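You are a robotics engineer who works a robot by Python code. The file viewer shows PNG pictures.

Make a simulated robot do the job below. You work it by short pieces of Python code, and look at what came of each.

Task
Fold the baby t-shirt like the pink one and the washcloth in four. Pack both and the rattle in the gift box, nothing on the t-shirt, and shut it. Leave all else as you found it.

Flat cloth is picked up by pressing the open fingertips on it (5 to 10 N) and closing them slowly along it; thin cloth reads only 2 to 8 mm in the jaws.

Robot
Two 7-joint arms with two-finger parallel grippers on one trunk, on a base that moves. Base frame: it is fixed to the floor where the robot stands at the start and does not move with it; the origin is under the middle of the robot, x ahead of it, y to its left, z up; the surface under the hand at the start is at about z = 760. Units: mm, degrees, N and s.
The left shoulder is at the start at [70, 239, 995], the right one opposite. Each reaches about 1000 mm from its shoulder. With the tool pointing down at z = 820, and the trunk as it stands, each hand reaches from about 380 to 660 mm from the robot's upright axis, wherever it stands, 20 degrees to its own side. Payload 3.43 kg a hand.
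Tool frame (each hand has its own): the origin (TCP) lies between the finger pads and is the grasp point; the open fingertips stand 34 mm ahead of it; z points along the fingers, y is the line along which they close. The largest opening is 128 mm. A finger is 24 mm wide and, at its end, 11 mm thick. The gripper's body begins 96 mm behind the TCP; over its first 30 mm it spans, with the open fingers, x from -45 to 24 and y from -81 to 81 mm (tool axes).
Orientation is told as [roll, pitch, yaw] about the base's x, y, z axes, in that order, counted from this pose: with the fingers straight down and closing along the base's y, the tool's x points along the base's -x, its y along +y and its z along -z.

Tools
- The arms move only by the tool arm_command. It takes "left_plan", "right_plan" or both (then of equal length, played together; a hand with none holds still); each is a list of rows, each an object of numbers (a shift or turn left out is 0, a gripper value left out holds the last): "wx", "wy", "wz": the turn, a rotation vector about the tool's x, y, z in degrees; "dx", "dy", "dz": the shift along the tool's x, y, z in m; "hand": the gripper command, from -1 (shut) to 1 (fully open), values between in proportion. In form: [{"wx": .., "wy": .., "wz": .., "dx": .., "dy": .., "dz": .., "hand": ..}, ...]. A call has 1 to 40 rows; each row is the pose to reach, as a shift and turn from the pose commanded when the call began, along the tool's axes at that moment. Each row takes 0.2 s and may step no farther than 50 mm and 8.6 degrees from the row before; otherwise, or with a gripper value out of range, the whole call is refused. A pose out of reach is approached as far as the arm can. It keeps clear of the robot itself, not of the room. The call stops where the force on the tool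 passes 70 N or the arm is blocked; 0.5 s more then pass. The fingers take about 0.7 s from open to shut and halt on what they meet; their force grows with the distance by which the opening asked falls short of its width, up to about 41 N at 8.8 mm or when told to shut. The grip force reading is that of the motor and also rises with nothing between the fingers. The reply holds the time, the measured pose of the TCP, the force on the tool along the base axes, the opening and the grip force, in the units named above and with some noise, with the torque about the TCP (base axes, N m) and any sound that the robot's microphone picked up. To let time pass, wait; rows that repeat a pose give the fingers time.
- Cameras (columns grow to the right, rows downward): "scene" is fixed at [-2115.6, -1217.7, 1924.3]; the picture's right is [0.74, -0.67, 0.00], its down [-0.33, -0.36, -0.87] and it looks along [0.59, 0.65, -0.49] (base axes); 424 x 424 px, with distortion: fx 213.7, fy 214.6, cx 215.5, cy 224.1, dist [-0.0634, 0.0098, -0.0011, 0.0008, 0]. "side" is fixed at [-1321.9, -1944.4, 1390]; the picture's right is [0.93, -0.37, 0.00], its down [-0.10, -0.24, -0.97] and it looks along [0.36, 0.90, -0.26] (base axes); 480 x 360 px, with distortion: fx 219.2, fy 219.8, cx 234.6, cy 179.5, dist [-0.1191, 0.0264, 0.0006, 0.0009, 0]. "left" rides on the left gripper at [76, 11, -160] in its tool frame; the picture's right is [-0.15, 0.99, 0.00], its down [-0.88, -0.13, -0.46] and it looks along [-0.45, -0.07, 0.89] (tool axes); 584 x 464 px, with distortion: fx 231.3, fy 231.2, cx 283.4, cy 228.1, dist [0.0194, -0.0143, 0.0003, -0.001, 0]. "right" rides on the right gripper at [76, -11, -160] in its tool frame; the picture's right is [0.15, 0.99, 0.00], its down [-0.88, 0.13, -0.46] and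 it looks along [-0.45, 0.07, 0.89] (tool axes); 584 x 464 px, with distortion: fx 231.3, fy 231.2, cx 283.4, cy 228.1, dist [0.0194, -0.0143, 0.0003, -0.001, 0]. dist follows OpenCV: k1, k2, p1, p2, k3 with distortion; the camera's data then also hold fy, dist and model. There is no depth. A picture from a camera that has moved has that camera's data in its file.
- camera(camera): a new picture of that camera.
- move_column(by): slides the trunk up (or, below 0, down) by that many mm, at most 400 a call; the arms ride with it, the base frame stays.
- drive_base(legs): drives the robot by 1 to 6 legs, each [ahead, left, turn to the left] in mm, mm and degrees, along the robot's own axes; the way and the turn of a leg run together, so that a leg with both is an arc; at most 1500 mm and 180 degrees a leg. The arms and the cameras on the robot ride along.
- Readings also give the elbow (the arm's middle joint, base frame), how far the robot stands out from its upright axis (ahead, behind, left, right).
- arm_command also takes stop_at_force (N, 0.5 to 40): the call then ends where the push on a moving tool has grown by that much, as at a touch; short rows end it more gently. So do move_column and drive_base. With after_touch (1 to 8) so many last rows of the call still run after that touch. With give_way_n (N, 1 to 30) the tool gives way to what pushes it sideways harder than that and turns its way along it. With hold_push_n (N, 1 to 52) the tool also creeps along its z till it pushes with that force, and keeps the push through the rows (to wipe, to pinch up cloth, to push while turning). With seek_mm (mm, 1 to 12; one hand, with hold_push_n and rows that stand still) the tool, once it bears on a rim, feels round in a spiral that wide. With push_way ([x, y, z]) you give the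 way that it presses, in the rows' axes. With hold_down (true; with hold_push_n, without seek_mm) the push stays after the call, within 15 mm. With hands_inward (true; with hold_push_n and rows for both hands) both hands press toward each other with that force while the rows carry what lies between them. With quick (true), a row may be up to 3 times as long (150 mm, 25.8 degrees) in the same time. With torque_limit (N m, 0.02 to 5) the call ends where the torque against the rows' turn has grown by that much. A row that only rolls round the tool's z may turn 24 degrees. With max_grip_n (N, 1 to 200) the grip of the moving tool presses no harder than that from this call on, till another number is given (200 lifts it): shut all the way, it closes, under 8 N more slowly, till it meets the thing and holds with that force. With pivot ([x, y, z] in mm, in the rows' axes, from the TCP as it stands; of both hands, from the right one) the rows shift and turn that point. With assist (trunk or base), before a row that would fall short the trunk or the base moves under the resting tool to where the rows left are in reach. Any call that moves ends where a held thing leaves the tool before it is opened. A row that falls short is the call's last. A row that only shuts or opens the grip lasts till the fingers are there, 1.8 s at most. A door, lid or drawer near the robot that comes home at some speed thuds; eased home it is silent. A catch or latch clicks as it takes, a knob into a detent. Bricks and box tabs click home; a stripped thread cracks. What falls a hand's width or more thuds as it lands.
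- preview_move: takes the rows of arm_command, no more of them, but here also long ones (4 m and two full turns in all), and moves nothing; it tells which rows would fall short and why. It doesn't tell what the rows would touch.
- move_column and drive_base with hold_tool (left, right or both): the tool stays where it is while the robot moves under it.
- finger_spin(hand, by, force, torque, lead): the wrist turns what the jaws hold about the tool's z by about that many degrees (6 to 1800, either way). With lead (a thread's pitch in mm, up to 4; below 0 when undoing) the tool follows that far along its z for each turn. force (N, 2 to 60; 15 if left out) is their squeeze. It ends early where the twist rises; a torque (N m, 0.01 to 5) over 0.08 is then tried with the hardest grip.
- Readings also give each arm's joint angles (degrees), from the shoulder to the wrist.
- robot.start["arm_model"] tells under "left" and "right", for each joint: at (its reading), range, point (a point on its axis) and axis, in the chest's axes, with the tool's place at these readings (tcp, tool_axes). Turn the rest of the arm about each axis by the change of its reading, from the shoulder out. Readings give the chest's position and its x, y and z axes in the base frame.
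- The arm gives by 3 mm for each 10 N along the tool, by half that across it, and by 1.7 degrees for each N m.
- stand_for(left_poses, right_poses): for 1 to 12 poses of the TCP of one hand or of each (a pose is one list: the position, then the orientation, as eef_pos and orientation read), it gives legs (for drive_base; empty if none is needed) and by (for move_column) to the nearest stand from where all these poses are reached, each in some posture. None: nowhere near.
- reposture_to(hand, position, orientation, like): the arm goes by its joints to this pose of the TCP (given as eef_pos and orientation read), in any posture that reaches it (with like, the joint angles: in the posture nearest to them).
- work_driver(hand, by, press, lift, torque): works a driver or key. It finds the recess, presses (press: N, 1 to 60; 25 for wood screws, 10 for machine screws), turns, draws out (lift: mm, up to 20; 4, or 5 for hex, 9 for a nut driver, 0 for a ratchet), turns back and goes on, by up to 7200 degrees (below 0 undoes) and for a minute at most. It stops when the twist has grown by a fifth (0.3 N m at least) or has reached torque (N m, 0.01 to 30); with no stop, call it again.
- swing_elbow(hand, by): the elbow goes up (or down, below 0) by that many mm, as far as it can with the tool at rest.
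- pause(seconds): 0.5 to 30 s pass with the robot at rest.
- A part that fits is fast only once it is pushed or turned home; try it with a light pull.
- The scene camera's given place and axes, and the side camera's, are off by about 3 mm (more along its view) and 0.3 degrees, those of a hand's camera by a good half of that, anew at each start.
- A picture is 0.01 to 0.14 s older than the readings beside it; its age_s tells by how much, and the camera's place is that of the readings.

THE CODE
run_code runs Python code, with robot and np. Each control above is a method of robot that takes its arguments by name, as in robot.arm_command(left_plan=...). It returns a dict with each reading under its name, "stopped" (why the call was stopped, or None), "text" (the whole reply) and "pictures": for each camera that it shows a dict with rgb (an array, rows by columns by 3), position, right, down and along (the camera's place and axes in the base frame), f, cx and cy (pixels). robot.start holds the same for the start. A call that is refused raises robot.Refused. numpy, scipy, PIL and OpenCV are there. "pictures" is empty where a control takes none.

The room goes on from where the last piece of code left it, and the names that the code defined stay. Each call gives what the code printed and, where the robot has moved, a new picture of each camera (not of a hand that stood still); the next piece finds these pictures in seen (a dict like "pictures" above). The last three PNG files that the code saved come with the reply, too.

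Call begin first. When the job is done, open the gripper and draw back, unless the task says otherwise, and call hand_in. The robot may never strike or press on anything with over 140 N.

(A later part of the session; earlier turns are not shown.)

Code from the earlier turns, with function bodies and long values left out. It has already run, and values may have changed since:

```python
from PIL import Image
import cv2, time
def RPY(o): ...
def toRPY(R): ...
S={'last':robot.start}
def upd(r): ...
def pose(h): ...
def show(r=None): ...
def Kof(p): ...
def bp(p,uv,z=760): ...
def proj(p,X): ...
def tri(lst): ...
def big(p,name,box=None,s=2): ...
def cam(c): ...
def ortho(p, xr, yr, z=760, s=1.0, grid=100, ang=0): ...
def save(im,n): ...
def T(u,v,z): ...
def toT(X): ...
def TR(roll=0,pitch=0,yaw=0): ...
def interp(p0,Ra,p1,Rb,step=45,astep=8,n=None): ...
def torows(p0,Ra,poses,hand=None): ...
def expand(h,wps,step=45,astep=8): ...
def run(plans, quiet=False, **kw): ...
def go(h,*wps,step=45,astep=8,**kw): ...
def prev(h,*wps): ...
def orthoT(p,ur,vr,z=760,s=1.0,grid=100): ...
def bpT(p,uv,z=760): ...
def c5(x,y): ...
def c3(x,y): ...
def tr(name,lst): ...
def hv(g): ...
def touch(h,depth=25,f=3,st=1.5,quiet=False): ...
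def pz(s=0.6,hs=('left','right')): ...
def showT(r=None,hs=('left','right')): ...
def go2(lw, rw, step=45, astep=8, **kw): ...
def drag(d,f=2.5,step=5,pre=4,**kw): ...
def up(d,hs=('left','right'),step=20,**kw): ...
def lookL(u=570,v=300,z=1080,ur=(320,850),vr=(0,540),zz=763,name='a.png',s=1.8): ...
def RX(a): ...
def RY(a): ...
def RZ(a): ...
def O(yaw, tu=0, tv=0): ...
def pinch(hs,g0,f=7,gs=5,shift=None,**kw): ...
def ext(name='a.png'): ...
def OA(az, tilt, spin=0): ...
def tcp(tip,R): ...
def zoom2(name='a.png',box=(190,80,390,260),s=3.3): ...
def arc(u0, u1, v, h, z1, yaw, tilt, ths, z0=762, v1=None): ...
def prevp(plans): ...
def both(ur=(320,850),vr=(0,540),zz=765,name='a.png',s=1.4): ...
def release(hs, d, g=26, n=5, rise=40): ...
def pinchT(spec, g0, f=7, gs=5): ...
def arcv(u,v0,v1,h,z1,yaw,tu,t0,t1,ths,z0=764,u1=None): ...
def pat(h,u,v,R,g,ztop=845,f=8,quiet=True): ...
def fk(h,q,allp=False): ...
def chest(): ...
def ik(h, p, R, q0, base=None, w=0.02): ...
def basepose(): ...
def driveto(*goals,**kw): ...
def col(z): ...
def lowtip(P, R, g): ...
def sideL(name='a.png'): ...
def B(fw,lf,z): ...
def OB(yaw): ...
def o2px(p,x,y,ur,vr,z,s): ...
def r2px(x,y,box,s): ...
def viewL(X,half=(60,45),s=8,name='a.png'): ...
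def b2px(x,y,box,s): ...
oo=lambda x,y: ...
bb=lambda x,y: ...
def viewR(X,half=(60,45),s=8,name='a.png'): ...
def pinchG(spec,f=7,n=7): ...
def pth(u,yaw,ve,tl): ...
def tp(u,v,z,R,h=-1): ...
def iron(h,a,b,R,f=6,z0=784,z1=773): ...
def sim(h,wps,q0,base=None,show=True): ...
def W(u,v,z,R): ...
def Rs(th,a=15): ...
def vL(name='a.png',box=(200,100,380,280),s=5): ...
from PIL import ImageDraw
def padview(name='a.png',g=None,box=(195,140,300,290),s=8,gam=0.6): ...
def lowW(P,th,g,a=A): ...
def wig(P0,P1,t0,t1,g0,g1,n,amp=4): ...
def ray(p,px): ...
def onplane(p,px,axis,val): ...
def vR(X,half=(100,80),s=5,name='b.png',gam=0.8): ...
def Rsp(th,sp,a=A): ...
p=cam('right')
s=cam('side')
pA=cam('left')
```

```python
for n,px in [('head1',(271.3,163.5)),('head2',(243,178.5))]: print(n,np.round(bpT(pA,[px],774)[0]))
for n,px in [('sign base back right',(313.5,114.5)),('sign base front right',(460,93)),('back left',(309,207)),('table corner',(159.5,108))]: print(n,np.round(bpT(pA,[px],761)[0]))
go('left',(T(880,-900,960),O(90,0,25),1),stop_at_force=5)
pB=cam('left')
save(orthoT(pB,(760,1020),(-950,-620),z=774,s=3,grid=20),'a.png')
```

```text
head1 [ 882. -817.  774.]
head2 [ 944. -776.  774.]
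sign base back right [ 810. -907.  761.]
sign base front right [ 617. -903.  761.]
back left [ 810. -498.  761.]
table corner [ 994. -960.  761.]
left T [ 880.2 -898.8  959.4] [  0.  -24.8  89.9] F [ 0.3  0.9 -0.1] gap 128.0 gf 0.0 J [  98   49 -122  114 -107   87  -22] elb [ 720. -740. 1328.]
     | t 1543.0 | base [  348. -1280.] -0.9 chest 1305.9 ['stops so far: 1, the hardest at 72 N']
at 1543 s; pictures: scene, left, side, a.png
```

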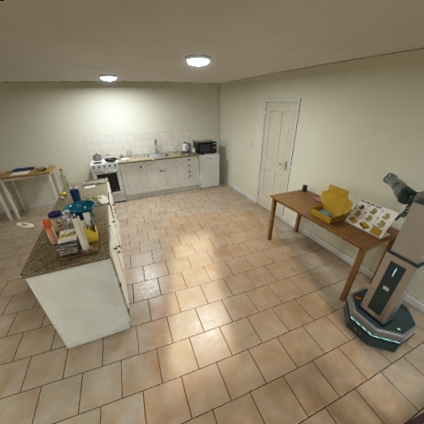

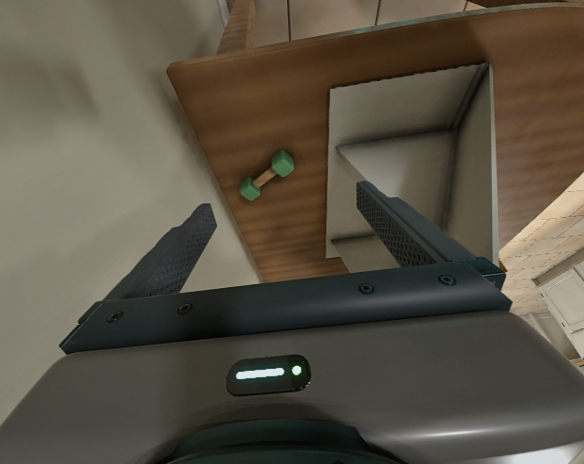

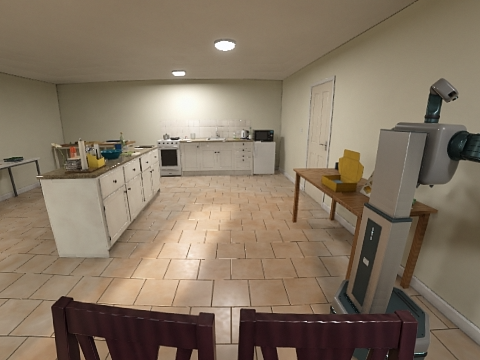

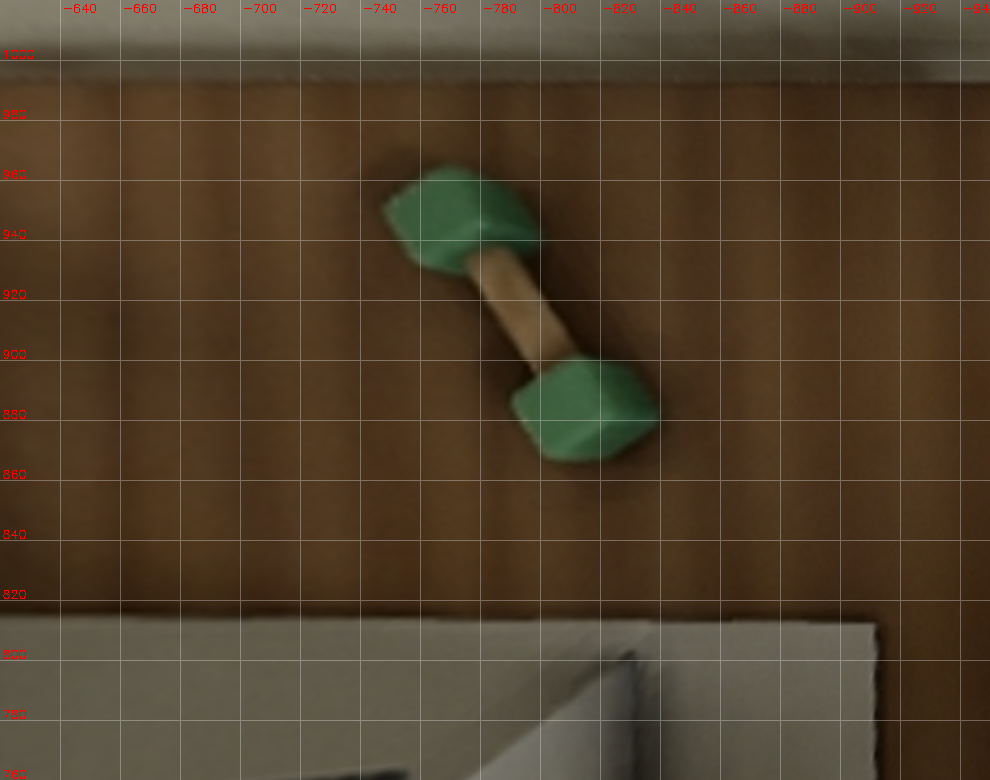

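```python
for px in [(458,100),(445,150),(433,190),(422,228)]: print('A',np.round(onplane(pA,px,1,-906)))
for px in [(494,70),(496,150),(498,220),(500,262)]: print('B',np.round(onplane(pB,px,1,-906)))
Image.fromarray(pB['rgb'][30:330,300:584]).resize((994,1050),Image.BICUBIC).save('a.png')
# wall: top of skirting board and table-to-wall shadow
print('skirting',np.round(bpT(pB,[(222,15)],100)[0]))
print([l for l in S['last']['text'].split('\n') if 'stands out' in l])
```

```text
A [ 625. -906.  773.]
A [ 659. -906.  840.]
A [ 685. -906.  889.]
A [ 708. -906.  933.]
B [ 626. -906.  784.]
B [ 707. -906.  922.]
B [ 746. -906.  988.]
B [ 762. -906. 1016.]
skirting [1020. -898.  100.]
['stands out: [613.0, 299.0, 629.0, 632.0]']
at 1543 s; pictures: a.png
```

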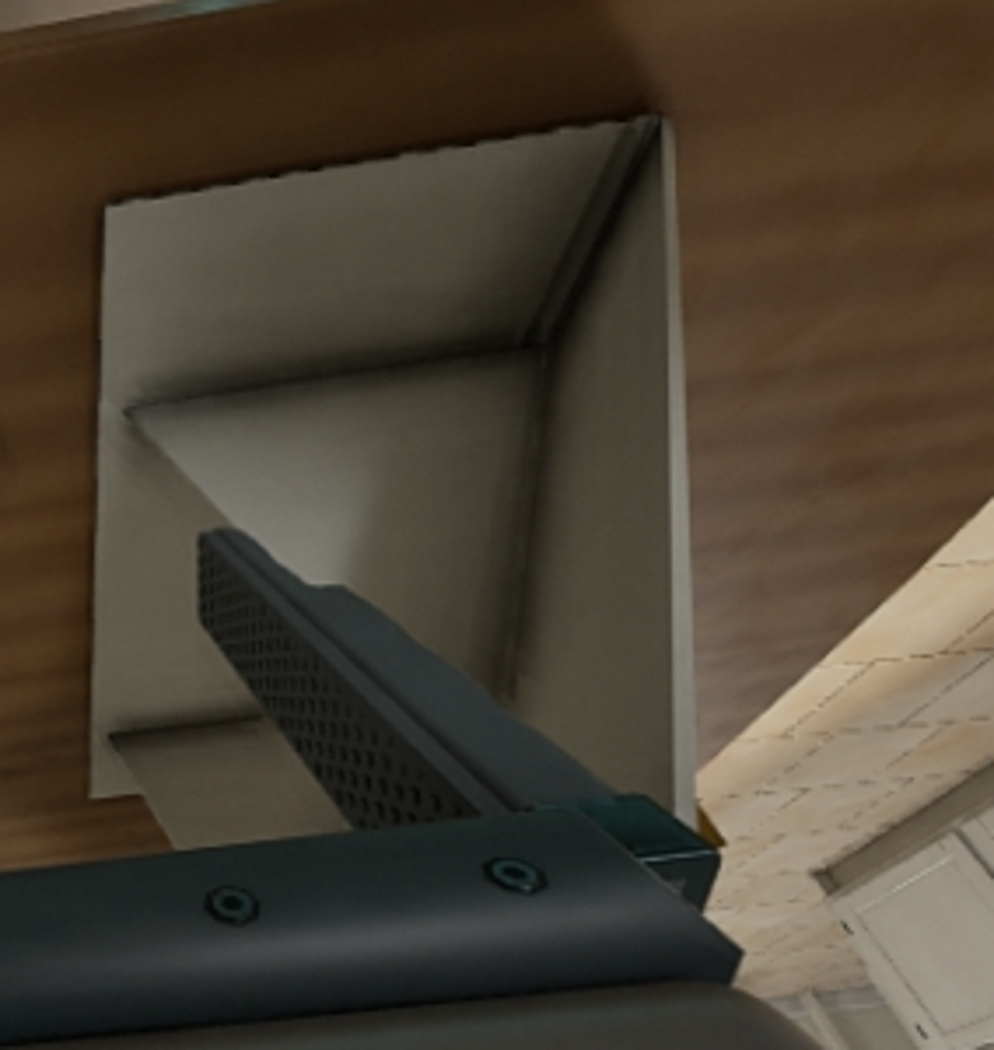

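```python
go('left',(T(860,-1020,970),O(90,0,25),1),(T(800,-1130,1010),O(90,0,45),1))
pC=cam('left')
Image.fromarray(pC['rgb'][:300,100:584]).resize((1210,750),Image.BICUBIC).save('a.png')
```

```text
left T [  800.5 -1130.   1009.8] [  0.  -45.2  90. ] F [0.2 0.9 0.3] gap 128.0 gf 0.1 J [  99    8 -122  115  -83  102   14] elb [  843. -1015.  1357.]
     | t 1544.9 | base [  348. -1280.] -0.9 chest 1307.0 ['stops so far: 1, the hardest at 72 N']
at 1545 s; pictures: scene, left, side, a.png
```

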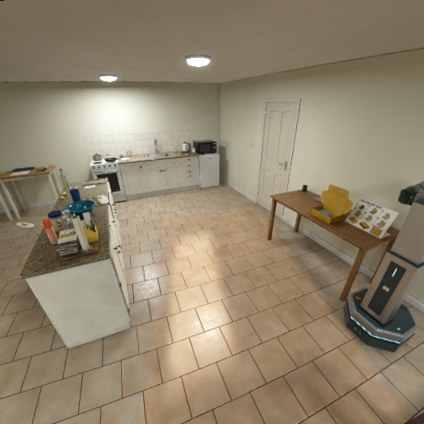

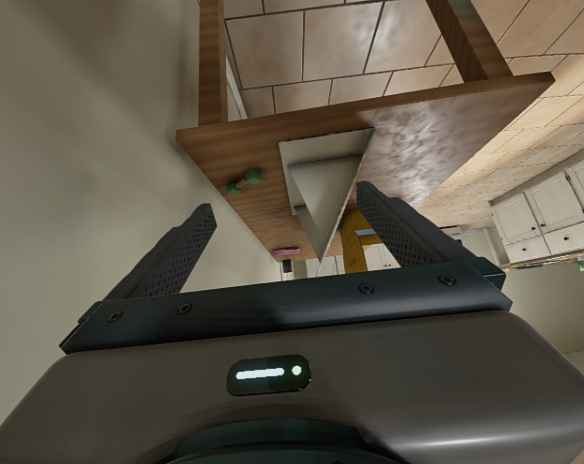

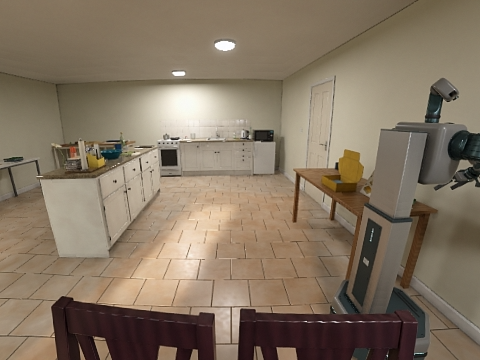

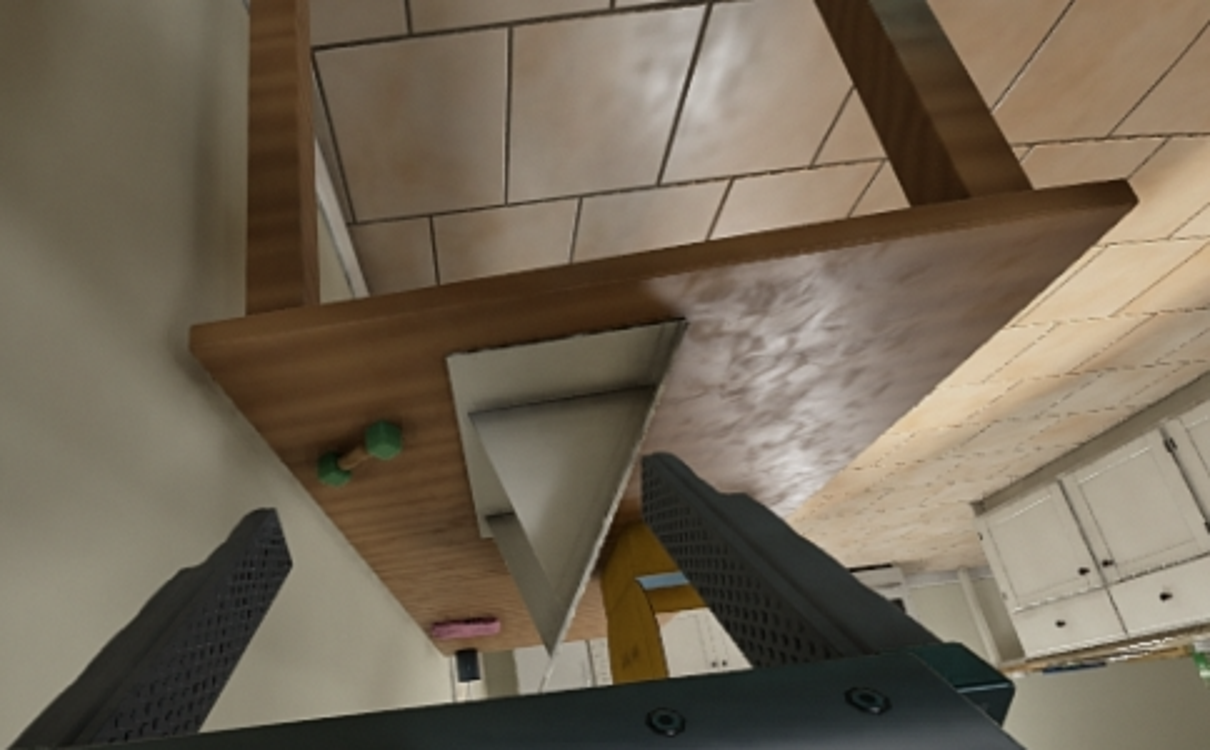

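```python
s=cam('scene');a=np.mean([cam('scene')['rgb'].astype(float) for _ in range(3)],0).astype(np.uint8)
im=Image.fromarray(a[185:250,335:410]).resize((75*14,65*14),Image.BICUBIC);d=ImageDraw.Draw(im)
for v in (-906,-498):
    for z in (760,1000,1030,1060,1090):
        q=(proj(s,T(617+.57*(z-760),v,z))[0]-[335,185]+.5)*14;d.ellipse([q[0]-3,q[1]-3,q[0]+3,q[1]+3],fill=(255,0,0))
im.save('a.png')
print(np.round(onplane(pC,(315.5,277),1,-906)))
```

```text
[ 774. -906. 1033.]
at 1545 s; pictures: a.png
```

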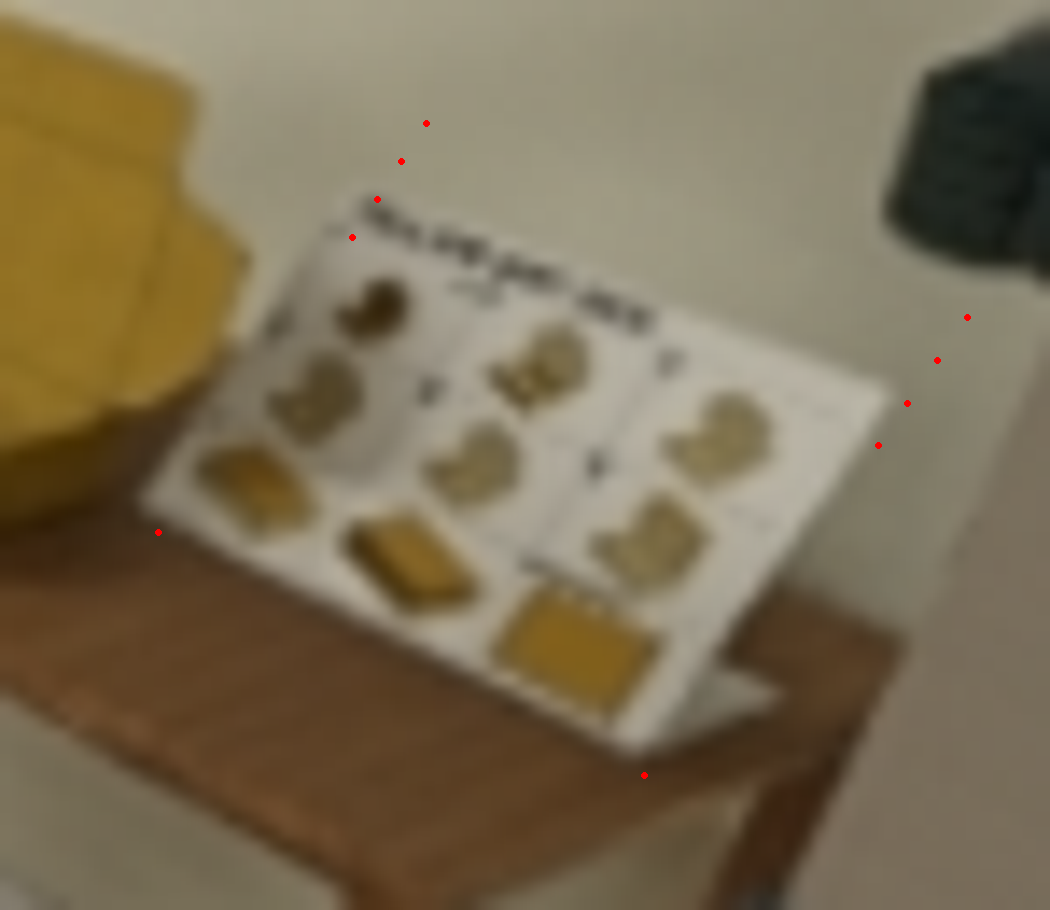

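```python
def segd(a,b,c,d):
    A=np.linspace(a,b,60);C=np.linspace(c,d,60);return np.linalg.norm(A[:,None]-C[None],axis=2).min()
E0,E1=np.array([774,-906,1034.]),np.array([774,-498,1034.])
q=S['last']['left_joint angles']
for base in [(348,-1280,0,1300),(348,-1280,0,1380),(430,-1290,0,1380),(430,-1290,0,1450),(450,-1380,0,1400)]:
    qq=np.array(q,float)
    for w in [(T(880,-1000,900),O(60)),(T(914,-1000,845),O(33.7)),(T(914,-794,845),O(33.7)),(T(914,-794,797),O(33.7))]:
        qq,e,pts=ik('left',w[0],w[1],qq,base)
    print(base,np.round(qq).astype(int),round(e,1),'elb',np.round(pts[3]),'j5',np.round(pts[4]),'wr',np.round(pts[5]),'clear',round(segd(pts[3],pts[5],E0,E1)))
print(robot.stand_for(left_poses=[list(T(914,-794,797))+list(toRPY(O(33.7)))]).get('text'))
```

```text
(348, -1280, 0, 1300) [  83   56 -124   84  -90   50 -117] 0.0 elb [ 674. -696. 1250.] j5 [ 762. -708. 1180.] wr [ 914. -794. 1033.] clear 93
(348, -1280, 0, 1380) [  74   50 -126   74  -87   42 -121] 0.0 elb [ 697. -725. 1283.] j5 [ 777. -728. 1204.] wr [ 914. -794. 1033.] clear 105
(430, -1290, 0, 1380) [  82   56 -140   89  -97   33 -107] 0.0 elb [ 753. -706. 1317.] j5 [ 817. -716. 1225.] wr [ 914. -794. 1033.] clear 121
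(430, -1290, 0, 1450) [  72   49 -140   78  -91   26 -112] 0.0 elb [ 775. -738. 1336.] j5 [ 832. -737. 1239.] wr [ 914. -794. 1033.] clear 127
(450, -1380, 0, 1400) [  75   61 -136   78  -83   31 -130] 0.0 elb [ 736. -775. 1320.] j5 [ 801. -761. 1229.] wr [ 914. -794. 1033.] clear 118
legs: []
by: 0.0
at 1545 s; pictures: scene, side
```

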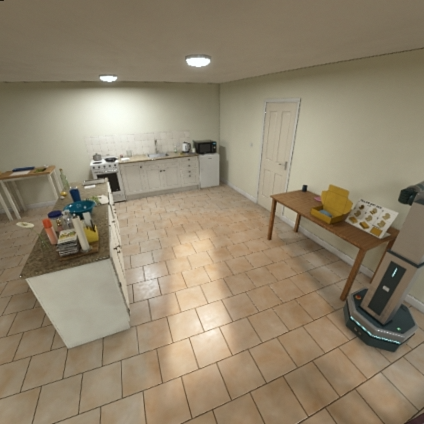

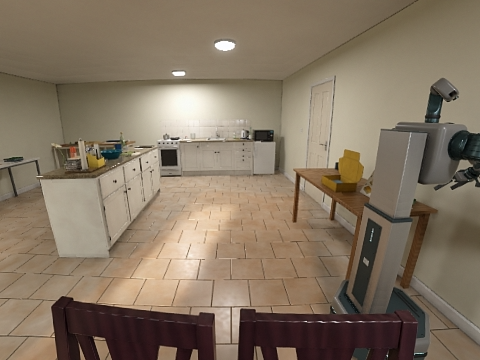

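```python
go('left',(T(790,-1080,920),O(80),hv(45)),quiet=True)
driveto((418,-1285,0));col(1380)
go('left',(T(890,-1040,900),O(60),hv(45)),(T(912,-1020,850),O(33.7),hv(45)))
go('left',(T(912,-900,848),O(33.7)),step=15,stop_at_force=4)
def clear():
    c,C=chest();pts=toT(c+fk('left',S['last']['left_joint angles'],True)[2]@C.T);print('forearm clearance',round(segd(pts[3],pts[5],E0,E1)))
clear()
go('left',(T(913,-795,845),O(33.7)),step=15,stop_at_force=4);clear()
p=cam('left');save(orthoT(p,(840,990),(-870,-720),z=777,s=6,grid=10),'a.png')
```

```text
left T [  856.3 -1078.3   919.7] [ 0.2  0.1 80.7] F [ 0.3 -0.3 -0.2] gap 45.3 gf 0.1 J [  91   43 -119  129 -108   68  -10] elb [ 816. -770. 1295.]
right T [  830.1 -1511.3  1019.6] [ -0.2   0.1 -59.5] F [0.7 0.5 0. ] gap 128.2 gf 0.0 J [ 79  53 -86 138 -98  92 -35] elb [  767. -1843.  1254.]
     | t 1548.8 | base [  414. -1286.] 0.0 chest 1303.9 ['stops so far: 1, the hardest at 72 N']
left T [  856.8 -1079.9   995.8] [ 0.2  0.1 80.7] F [ 0.1 -0.1  0.4] gap 45.3 gf 0.1 J [  91   43 -119  129 -108   68  -10] elb [ 817. -775. 1370.]
right T [  829.6 -1510.9  1094.4] [ -0.2   0.1 -59.5] F [-0.3  0.9 -0.1] gap 128.2 gf 0.0 J [ 79  53 -86 138 -98  92 -35] elb [  768. -1842.  1329.]
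     | t 1550.2 | base [  414. -1286.] 0.0 chest 1378.0 ['stops so far: 1, the hardest at 72 N']
left T [  911.8 -1019.2   850.1] [-0.4  0.  33.9] F [ 0.1 -0.7 -0.7] gap 45.3 gf 0.0 J [  79   43 -124  107 -114   54  -72] elb [ 806. -772. 1298.]
     | t 1552.2 | base [  414. -1286.] 0.0 chest 1377.7 ['stops so far: 1, the hardest at 72 N']
left T [ 912.5 -899.4  849.1] [ 0.2 -0.1 33.9] F [-0.2 -0.2  0.1] gap 45.3 gf 0.0 J [  77   55 -122  102 -110   52  -90] elb [ 737. -706. 1307.]
     | t 1557.5 | base [  414. -1286.] 0.0 chest 1382.0 ['stops so far: 1, the hardest at 72 N']
forearm clearance 141
left T [ 914.3 -795.8  844.6] [ 0.2  0.1 33.3] F [-0.2  0.9  0.5] gap 45.3 gf 0.1 J [  77   62 -122   93 -101   47 -110] elb [ 702. -676. 1315.]
     | t 1562.2 | base [  414. -1286.] 0.0 chest 1381.2 ['stops so far: 1, the hardest at 72 N']
forearm clearance 134
at 1562 s; pictures: scene, right, left, side, a.png
```

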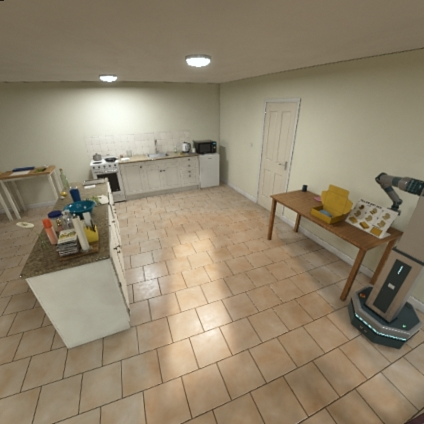

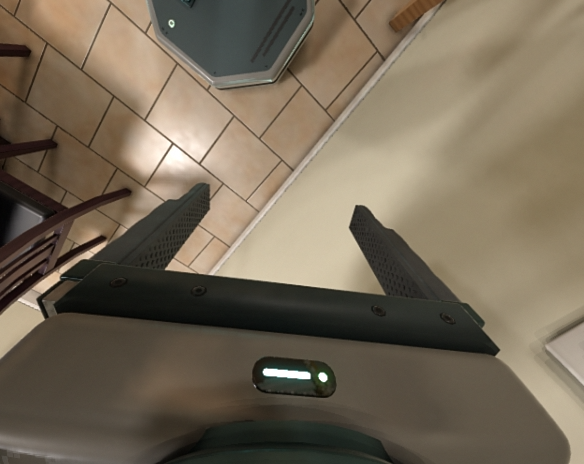

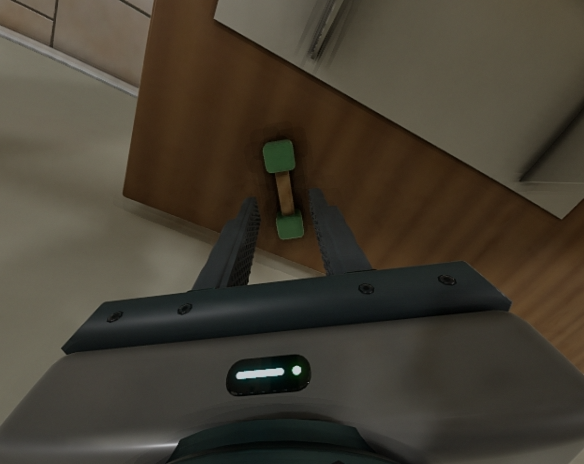

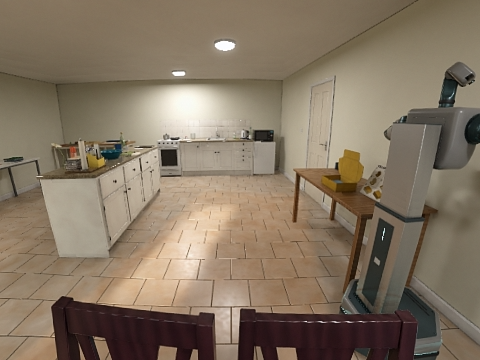

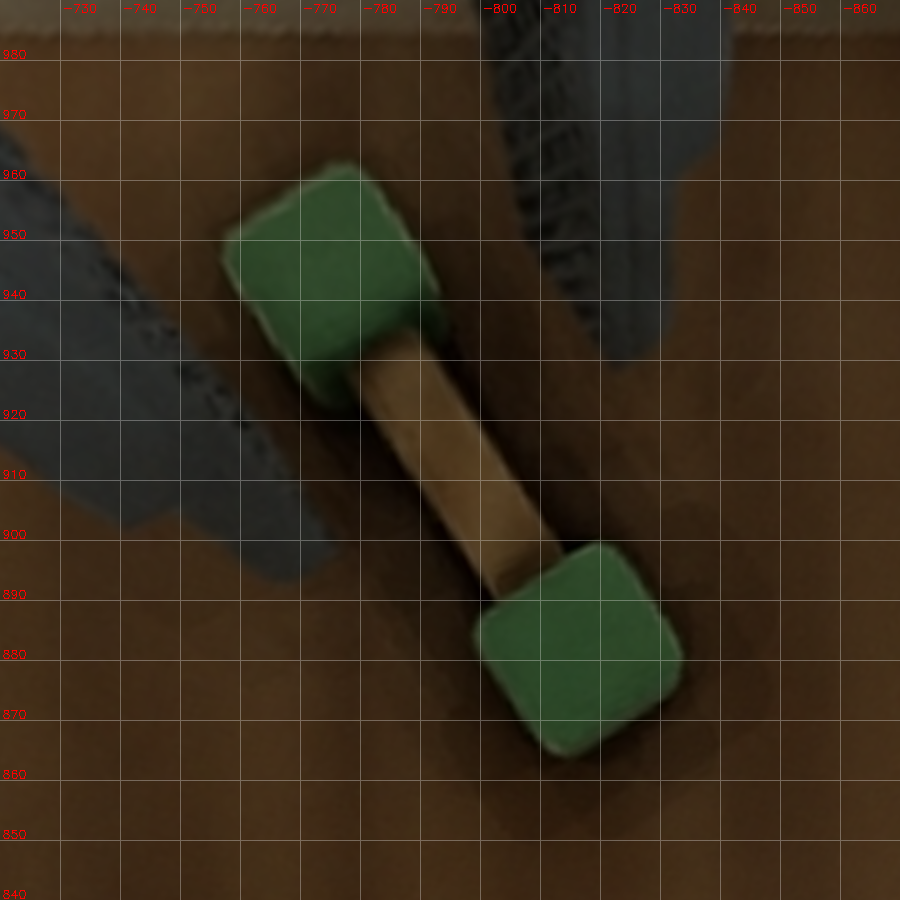

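```python
go('left',(T(911,-797,798),O(33.7)),step=8,stop_at_force=4);clear()
p,R=pose('left')
run({'left':[(p,R,hv(30)),(p,R,hv(20))]+[(p,R,-1)]*6},max_grip_n=20)
go('left',(T(911,-797,835),O(33.7),-1),step=8,quiet=True)
Image.fromarray(cam('left')['rgb'][110:290,190:380]).resize((760,720),Image.BICUBIC).save('a.png')
go('left',(T(911,-900,850),O(33.7),-1),(T(905,-1030,860),O(33.7),-1),step=18,stop_at_force=5)
```

```text
left T [ 909.8 -797.1  798.1] [-0.1  0.  33.8] F [-0.7  0.4  0.1] gap 45.3 gf 0.2 J [  72   59 -122   88 -102   42 -109] elb [ 707. -690. 1286.]
     | t 1565.4 | base [  414. -1286.] 0.0 chest 1381.2 ['stops so far: 1, the hardest at 72 N']
forearm clearance 106
left T [ 909.9 -796.9  798.2] [ 0.  -0.1 33.8] F [ 0.1 -0.3  0. ] gap 12.7 gf 19.5 J [  72   59 -122   88 -102   43 -109] elb [ 710. -693. 1288.]
     | t 1568.1 | base [  414. -1286.] 0.0 chest 1381.2 ['stops so far: 1, the hardest at 72 N']
left T [  904.1 -1030.7   861.2] [ 0.   0.  33.9] F [ 0.3 -0.6  0.2] gap 12.7 gf 18.9 J [  76   44 -118  109 -116   59  -71] elb [ 797. -766. 1286.]
     | t 1579.5 | base [  414. -1286.] 0.0 chest 1380.3 ['stops so far: 1, the hardest at 72 N']
at 1580 s; pictures: scene, left, side, a.png
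```

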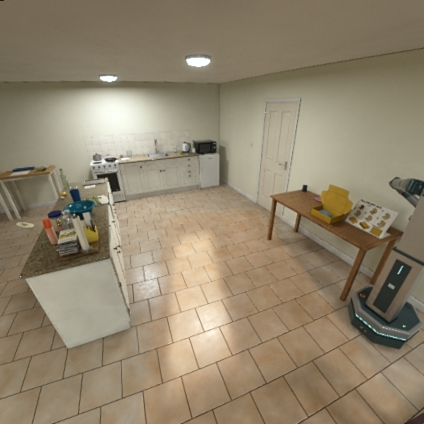

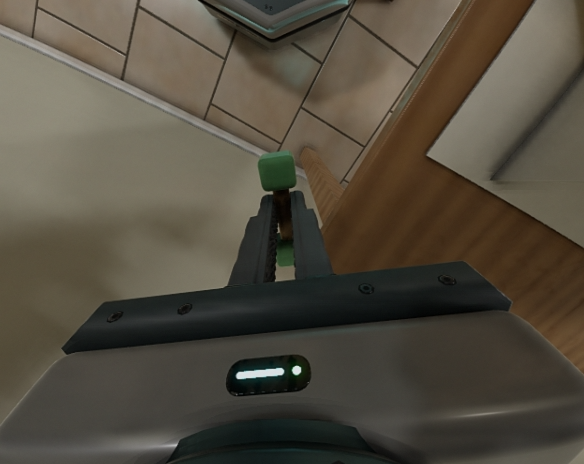

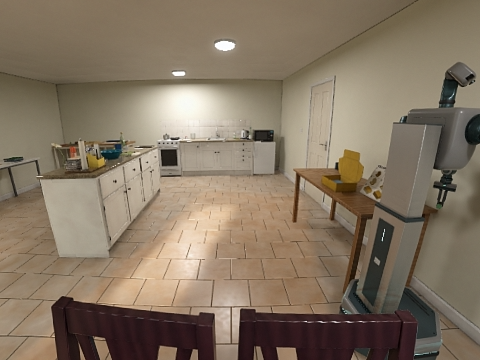

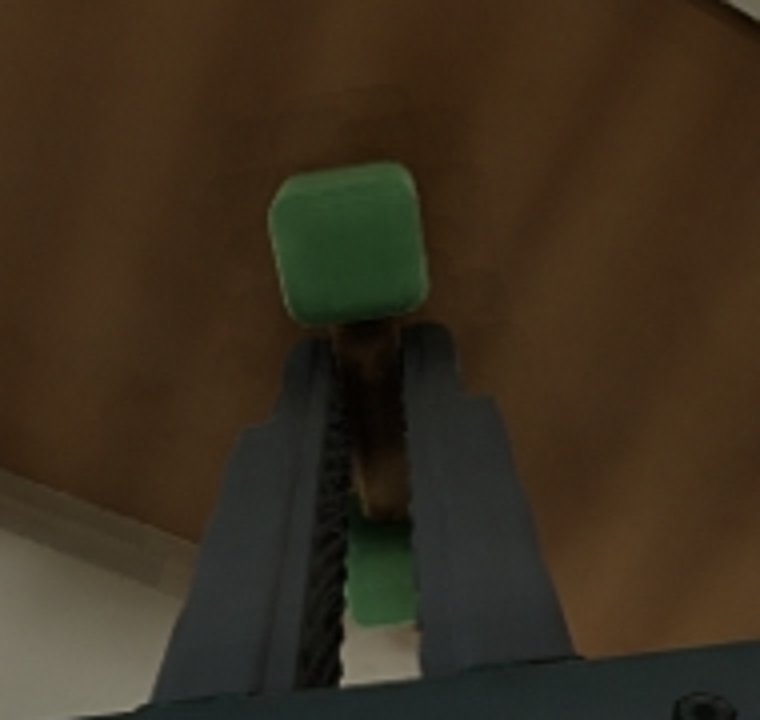

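```python
go('left',(T(850,-1080,960),O(30),-1),(T(840,-1090,1020),O(10),-1),step=25,quiet=True)
driveto((0,-1286,0),(15,-560,0))
col(1310)
go('left',(T(480,-410,950),O(0),-1),step=25)
p=cam('left');save(np.hstack([(255*(orthoT(p,(370,620),(-490,-300),z=z,s=3.2,grid=20)/255)**.75).astype(np.uint8) for z in (765,842)]),'a.png')
```

```text
left T [ 440.9 -369.6 1019. ] [-0.1 -0.1  9.4] F [ 1.1  0.6 -1.8] gap 12.7 gf 19.0 J [  93   43 -117  133 -106   70  -78] elb [ 420.  -53. 1377.]
right T [ 429.  -792.4 1095.5] [ -0.1   0.  -59.9] F [ 0.5  0.4 -0.6] gap 128.2 gf 0.0 J [ 79  53 -86 138 -98  92 -35] elb [  363. -1123.  1324.]
     | t 1588.4 | base [  12. -554.] -0.4 chest 1376.1 ['stops so far: 1, the hardest at 72 N']
left T [ 440.1 -368.9  952.8] [-0.2 -0.2  9.4] F [-0.3  0.1 -0.7] gap 12.7 gf 19.7 J [  93   43 -117  133 -106   70  -78] elb [ 420.  -46. 1310.]
right T [ 429.7 -790.8 1031.5] [  0.   -0.1 -59.9] F [-0.5 -0.3  0.2] gap 128.2 gf 0.0 J [ 79  53 -86 138 -98  92 -35] elb [  361. -1123.  1262.]
     | t 1589.8 | base [  12. -554.] -0.4 chest 1309.5 ['stops so far: 1, the hardest at 72 N']
left T [ 478.3 -408.   950.3] [-0.2 -0.1 -0.1] F [ 1.2 -0.1  0.3] gap 12.7 gf 19.8 J [  92   36 -115  125 -103   70  -89] elb [ 449.  -95. 1310.]
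     | t 1591.1 | base [  12. -554.] -0.4 chest 1309.5 ['stops so far: 1, the hardest at 72 N']
at 1591 s; pictures: scene, right, left, side, a.png
```

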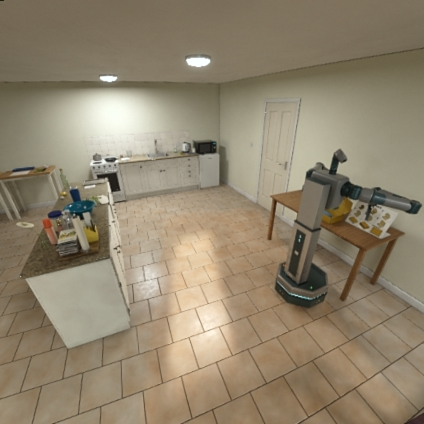

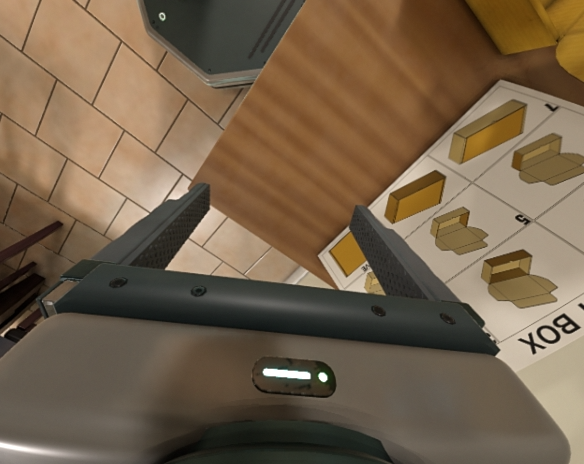

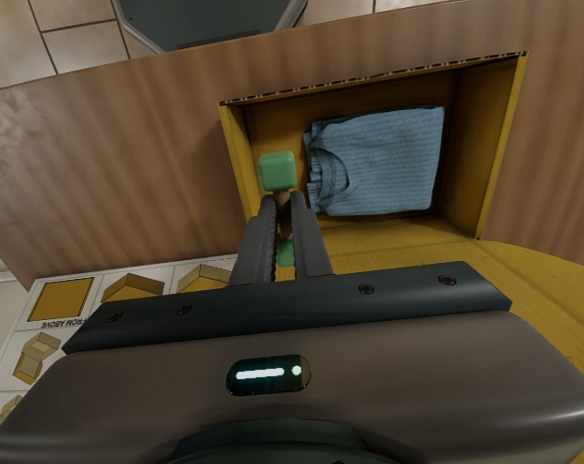

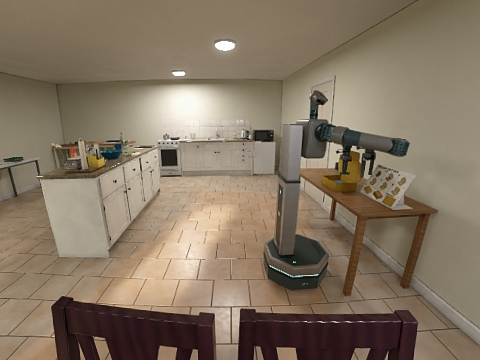

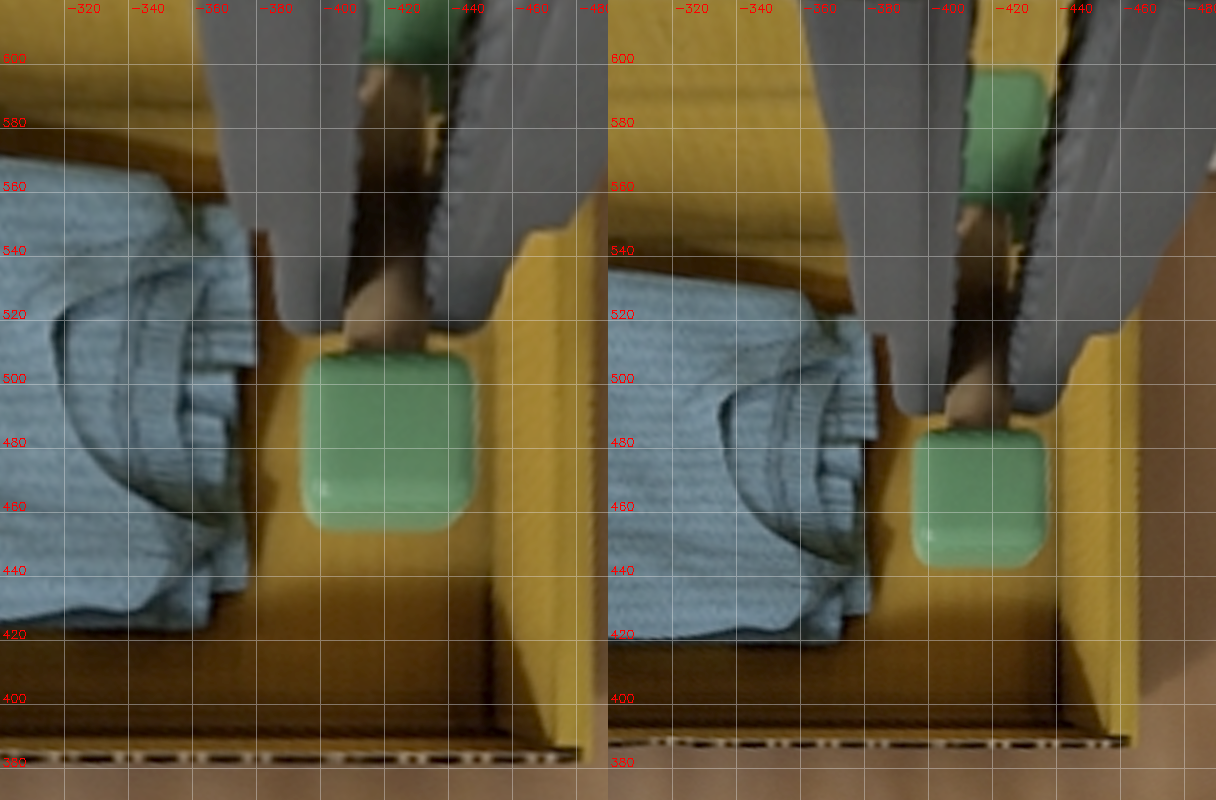

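```python
Rr_=O(0,0,-2)
go('left',(T(492,-412,880),Rr_,-1),step=20,quiet=True)
go('left',(T(492,-413.5,812),Rr_,-1),step=10,stop_at_force=4)
touch('left',16,f=2.5,st=1.2)
p,R=pose('left');print(toT(p))
```

```text
left T [ 494.2 -414.2  812. ] [-2.1  0.1  0.2] F [-0.  -0.3  0.8] gap 12.7 gf 19.1 J [  79   33 -119  112 -114   60  -92] elb [ 449. -112. 1219.]
     | t 1595.6 | base [  12. -554.] -0.4 chest 1304.3 ['stops so far: 1, the hardest at 72 N']
left T [ 494.8 -414.7  802.2] [-2.1  0.   0.1] F [0.7 0.4 0. ] gap 12.7 gf 19.7 J [  78   33 -119  111 -115   60  -92] elb [ 450. -115. 1212.]
    stopped in row 10 (left hand): the force on the tool changed by as much as was asked; the commanded pose now l | t 1598.1 | base [  12. -554.] -0.4 chest 1304.3 ['stops so far: 1, the hardest at 72 N']
[ 494.80469197 -414.7030827   802.2       ]
at 1598 s; pictures: scene, left, side
```

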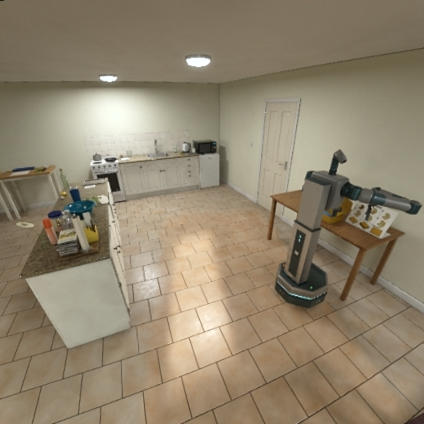

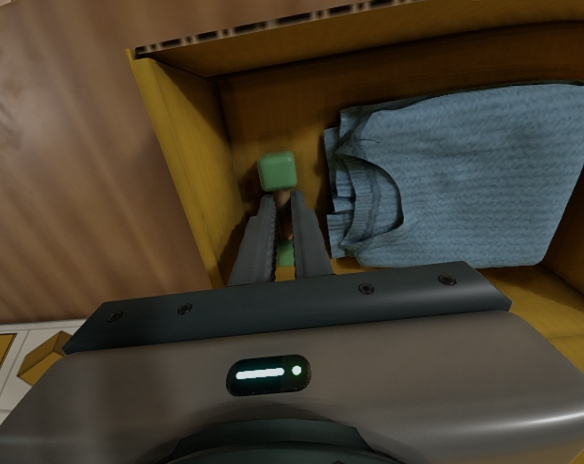

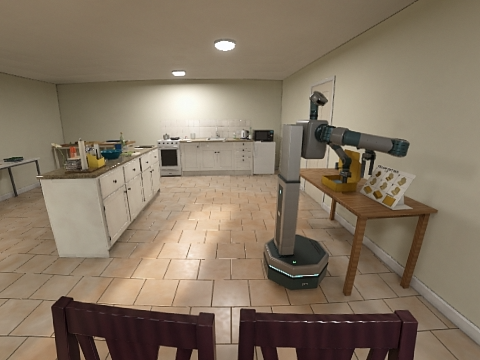

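```python
run({'left':[(p,R,hv(21))]*5},quiet=True,max_grip_n=200)
go('left',(p+T(0,1,25),R,hv(21)),(p+T(0,4,110),R,hv(21)),step=12,quiet=True)
go('left',(T(500,-315,960),O(0),1),quiet=True)
p=cam('left');save((255*(orthoT(p,(370,620),(-480,-150),z=778,s=3,grid=50)/255)**.75).astype(np.uint8),'a.png')
go('left',(T(440,-300,1000),O(0,20),1),(T(400,-315,1010),O(0,28),1))
pL=cam('left')
```

```text
left T [ 454.  -301.4  993.9] [  0.1 -15.9   0. ] F [-0.7  0.1  0.1] gap 128.0 gf 0.2 J [  98   56 -118  144 -122   74  -86] elb [ 349.   19. 1321.]
     | t 1605.2 | base [  12. -554.] -0.4 chest 1296.9 ['left hand out of reach, approached as far as the arm can: row 3 (row 3: joint 4 at its end (1 is at the shoulder); short by 15.0 mm and 4.0 degrees)', 'stops so far: 1, the hardest at 72 N']
at 1605 s; pictures: scene, left, side, a.png
```

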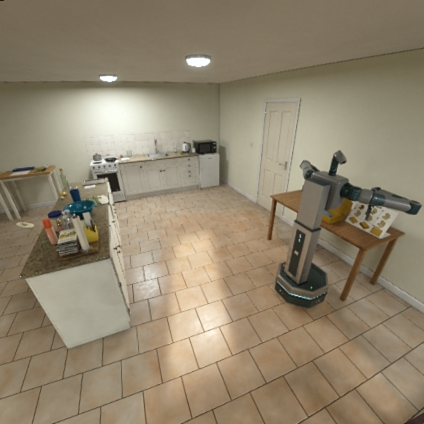

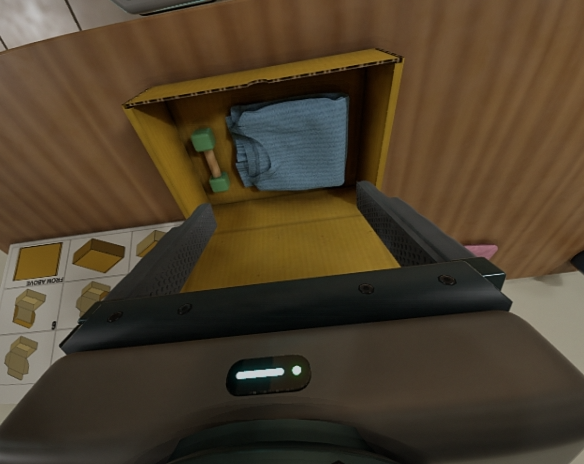

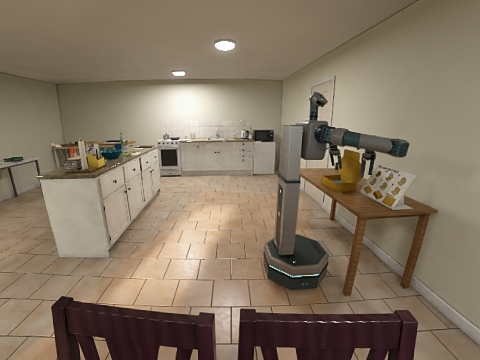

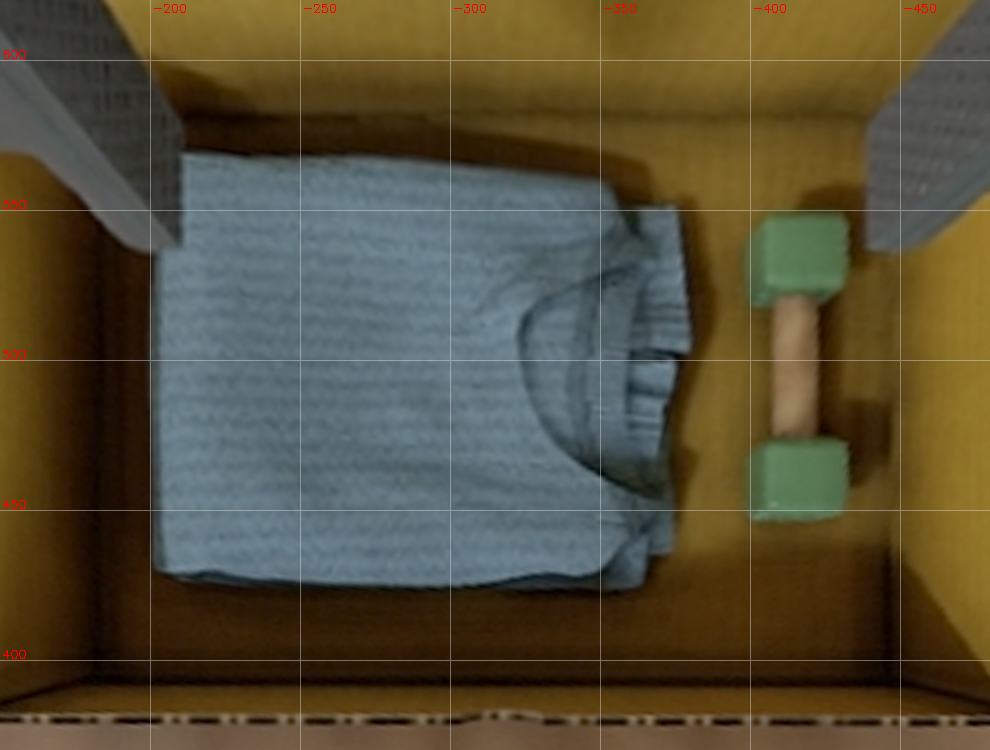

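```python
go('left',(T(470,-280,960),O(0),hv(60)),(T(470,-260,950),O(90),hv(60)),(T(494,-220,880),O(90),hv(60)),quiet=True)
def pat2(u,v,g):
    go('left',(T(u,v,858),O(90),hv(g)),quiet=True,step=20)
    touch('left',58,f=6,st=3,quiet=True);z=pose('left')[0][2]-793
    go('left',(T(u,v,858),O(90)),quiet=True,step=15);return round(float(z),1)
print([pat2(*x) for x in [(495,-219,30),(495,-219,100),(495,-262,104),(494,-305,102)]])
go('left',(T(480,-290,950),O(90),hv(60)),(T(480,-300,960),O(0),hv(60)),(T(500,-315,960),O(0),1),quiet=True)
p=cam('left');save((255*(orthoT(p,(370,620),(-480,-150),z=782,s=3,grid=50)/255)**.75).astype(np.uint8),'a.png')
```

```text
[18.7, 18.9, 19.7, 17.5]
at 1640 s; pictures: scene, left, side, a.png
```

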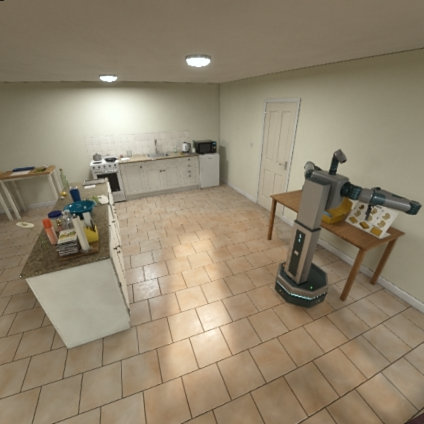

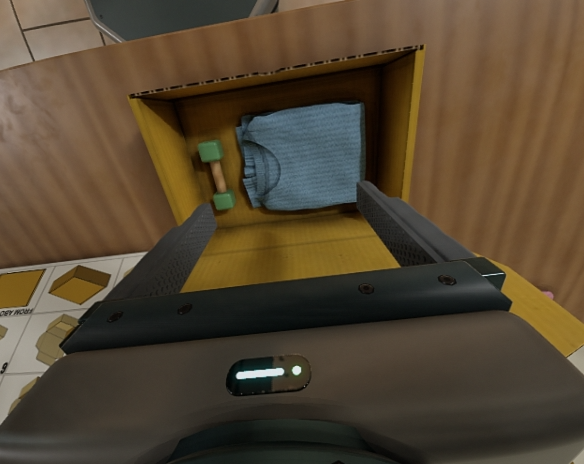

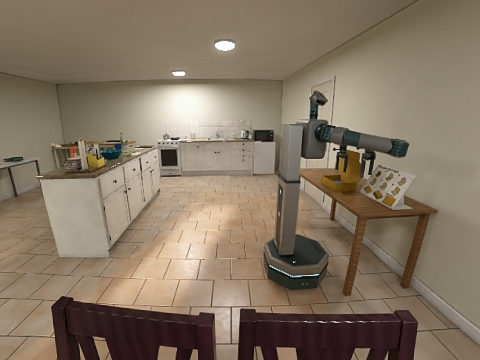

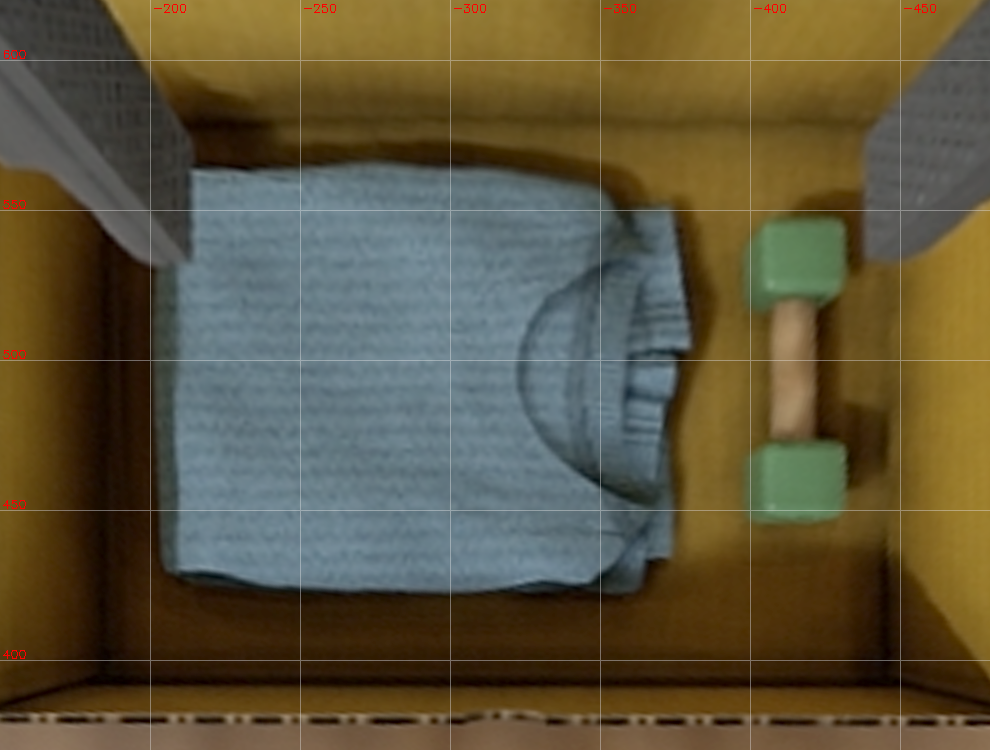

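```python
print([l for l in S['last']['text'].split('\n') if 'trunk' in l])
go('left',(T(440,-260,1000),O(30),1),quiet=True)
go('right',(T(470,-780,1030),O(-120),1),(T(500,-720,1010),O(-180,10),1),(T(540,-705,960),O(-180,25),1))
p=cam('right')
# rectify the sign plane
def rect(p,o,ex,ey,W,H,s):
    xs,ys=np.meshgrid(np.arange(0,W,1/s),np.arange(H,0,-1/s))
    X=o+xs[...,None]*ex+ys[...,None]*ey
    uv=proj(p,X.reshape(-1,3)).reshape(*xs.shape,2).astype(np.float32)
    return cv2.remap(p['rgb'],uv[...,0],uv[...,1],cv2.INTER_CUBIC)
save(rect(p,T(616,-490,760),T(0,-1,0),T(0.5,0,0.866),425,325,3),'a.png')
```

```text
['trunk travel left (down, up): [-772.0, 168.0]']
right T [ 538.4 -705.1  959.9] [ -0.4  24.9 179.9] F [ 0.6  0.8 -0.8] gap 128.2 gf 0.1 J [  66   39  -86  131 -136   93   89] elb [  408. -1042.  1166.]
     | t 1645.3 | base [  12. -554.] -0.4 chest 1307.5 ['stops so far: 1, the hardest at 72 N']
at 1645 s; pictures: scene, right, left, side, a.png
```

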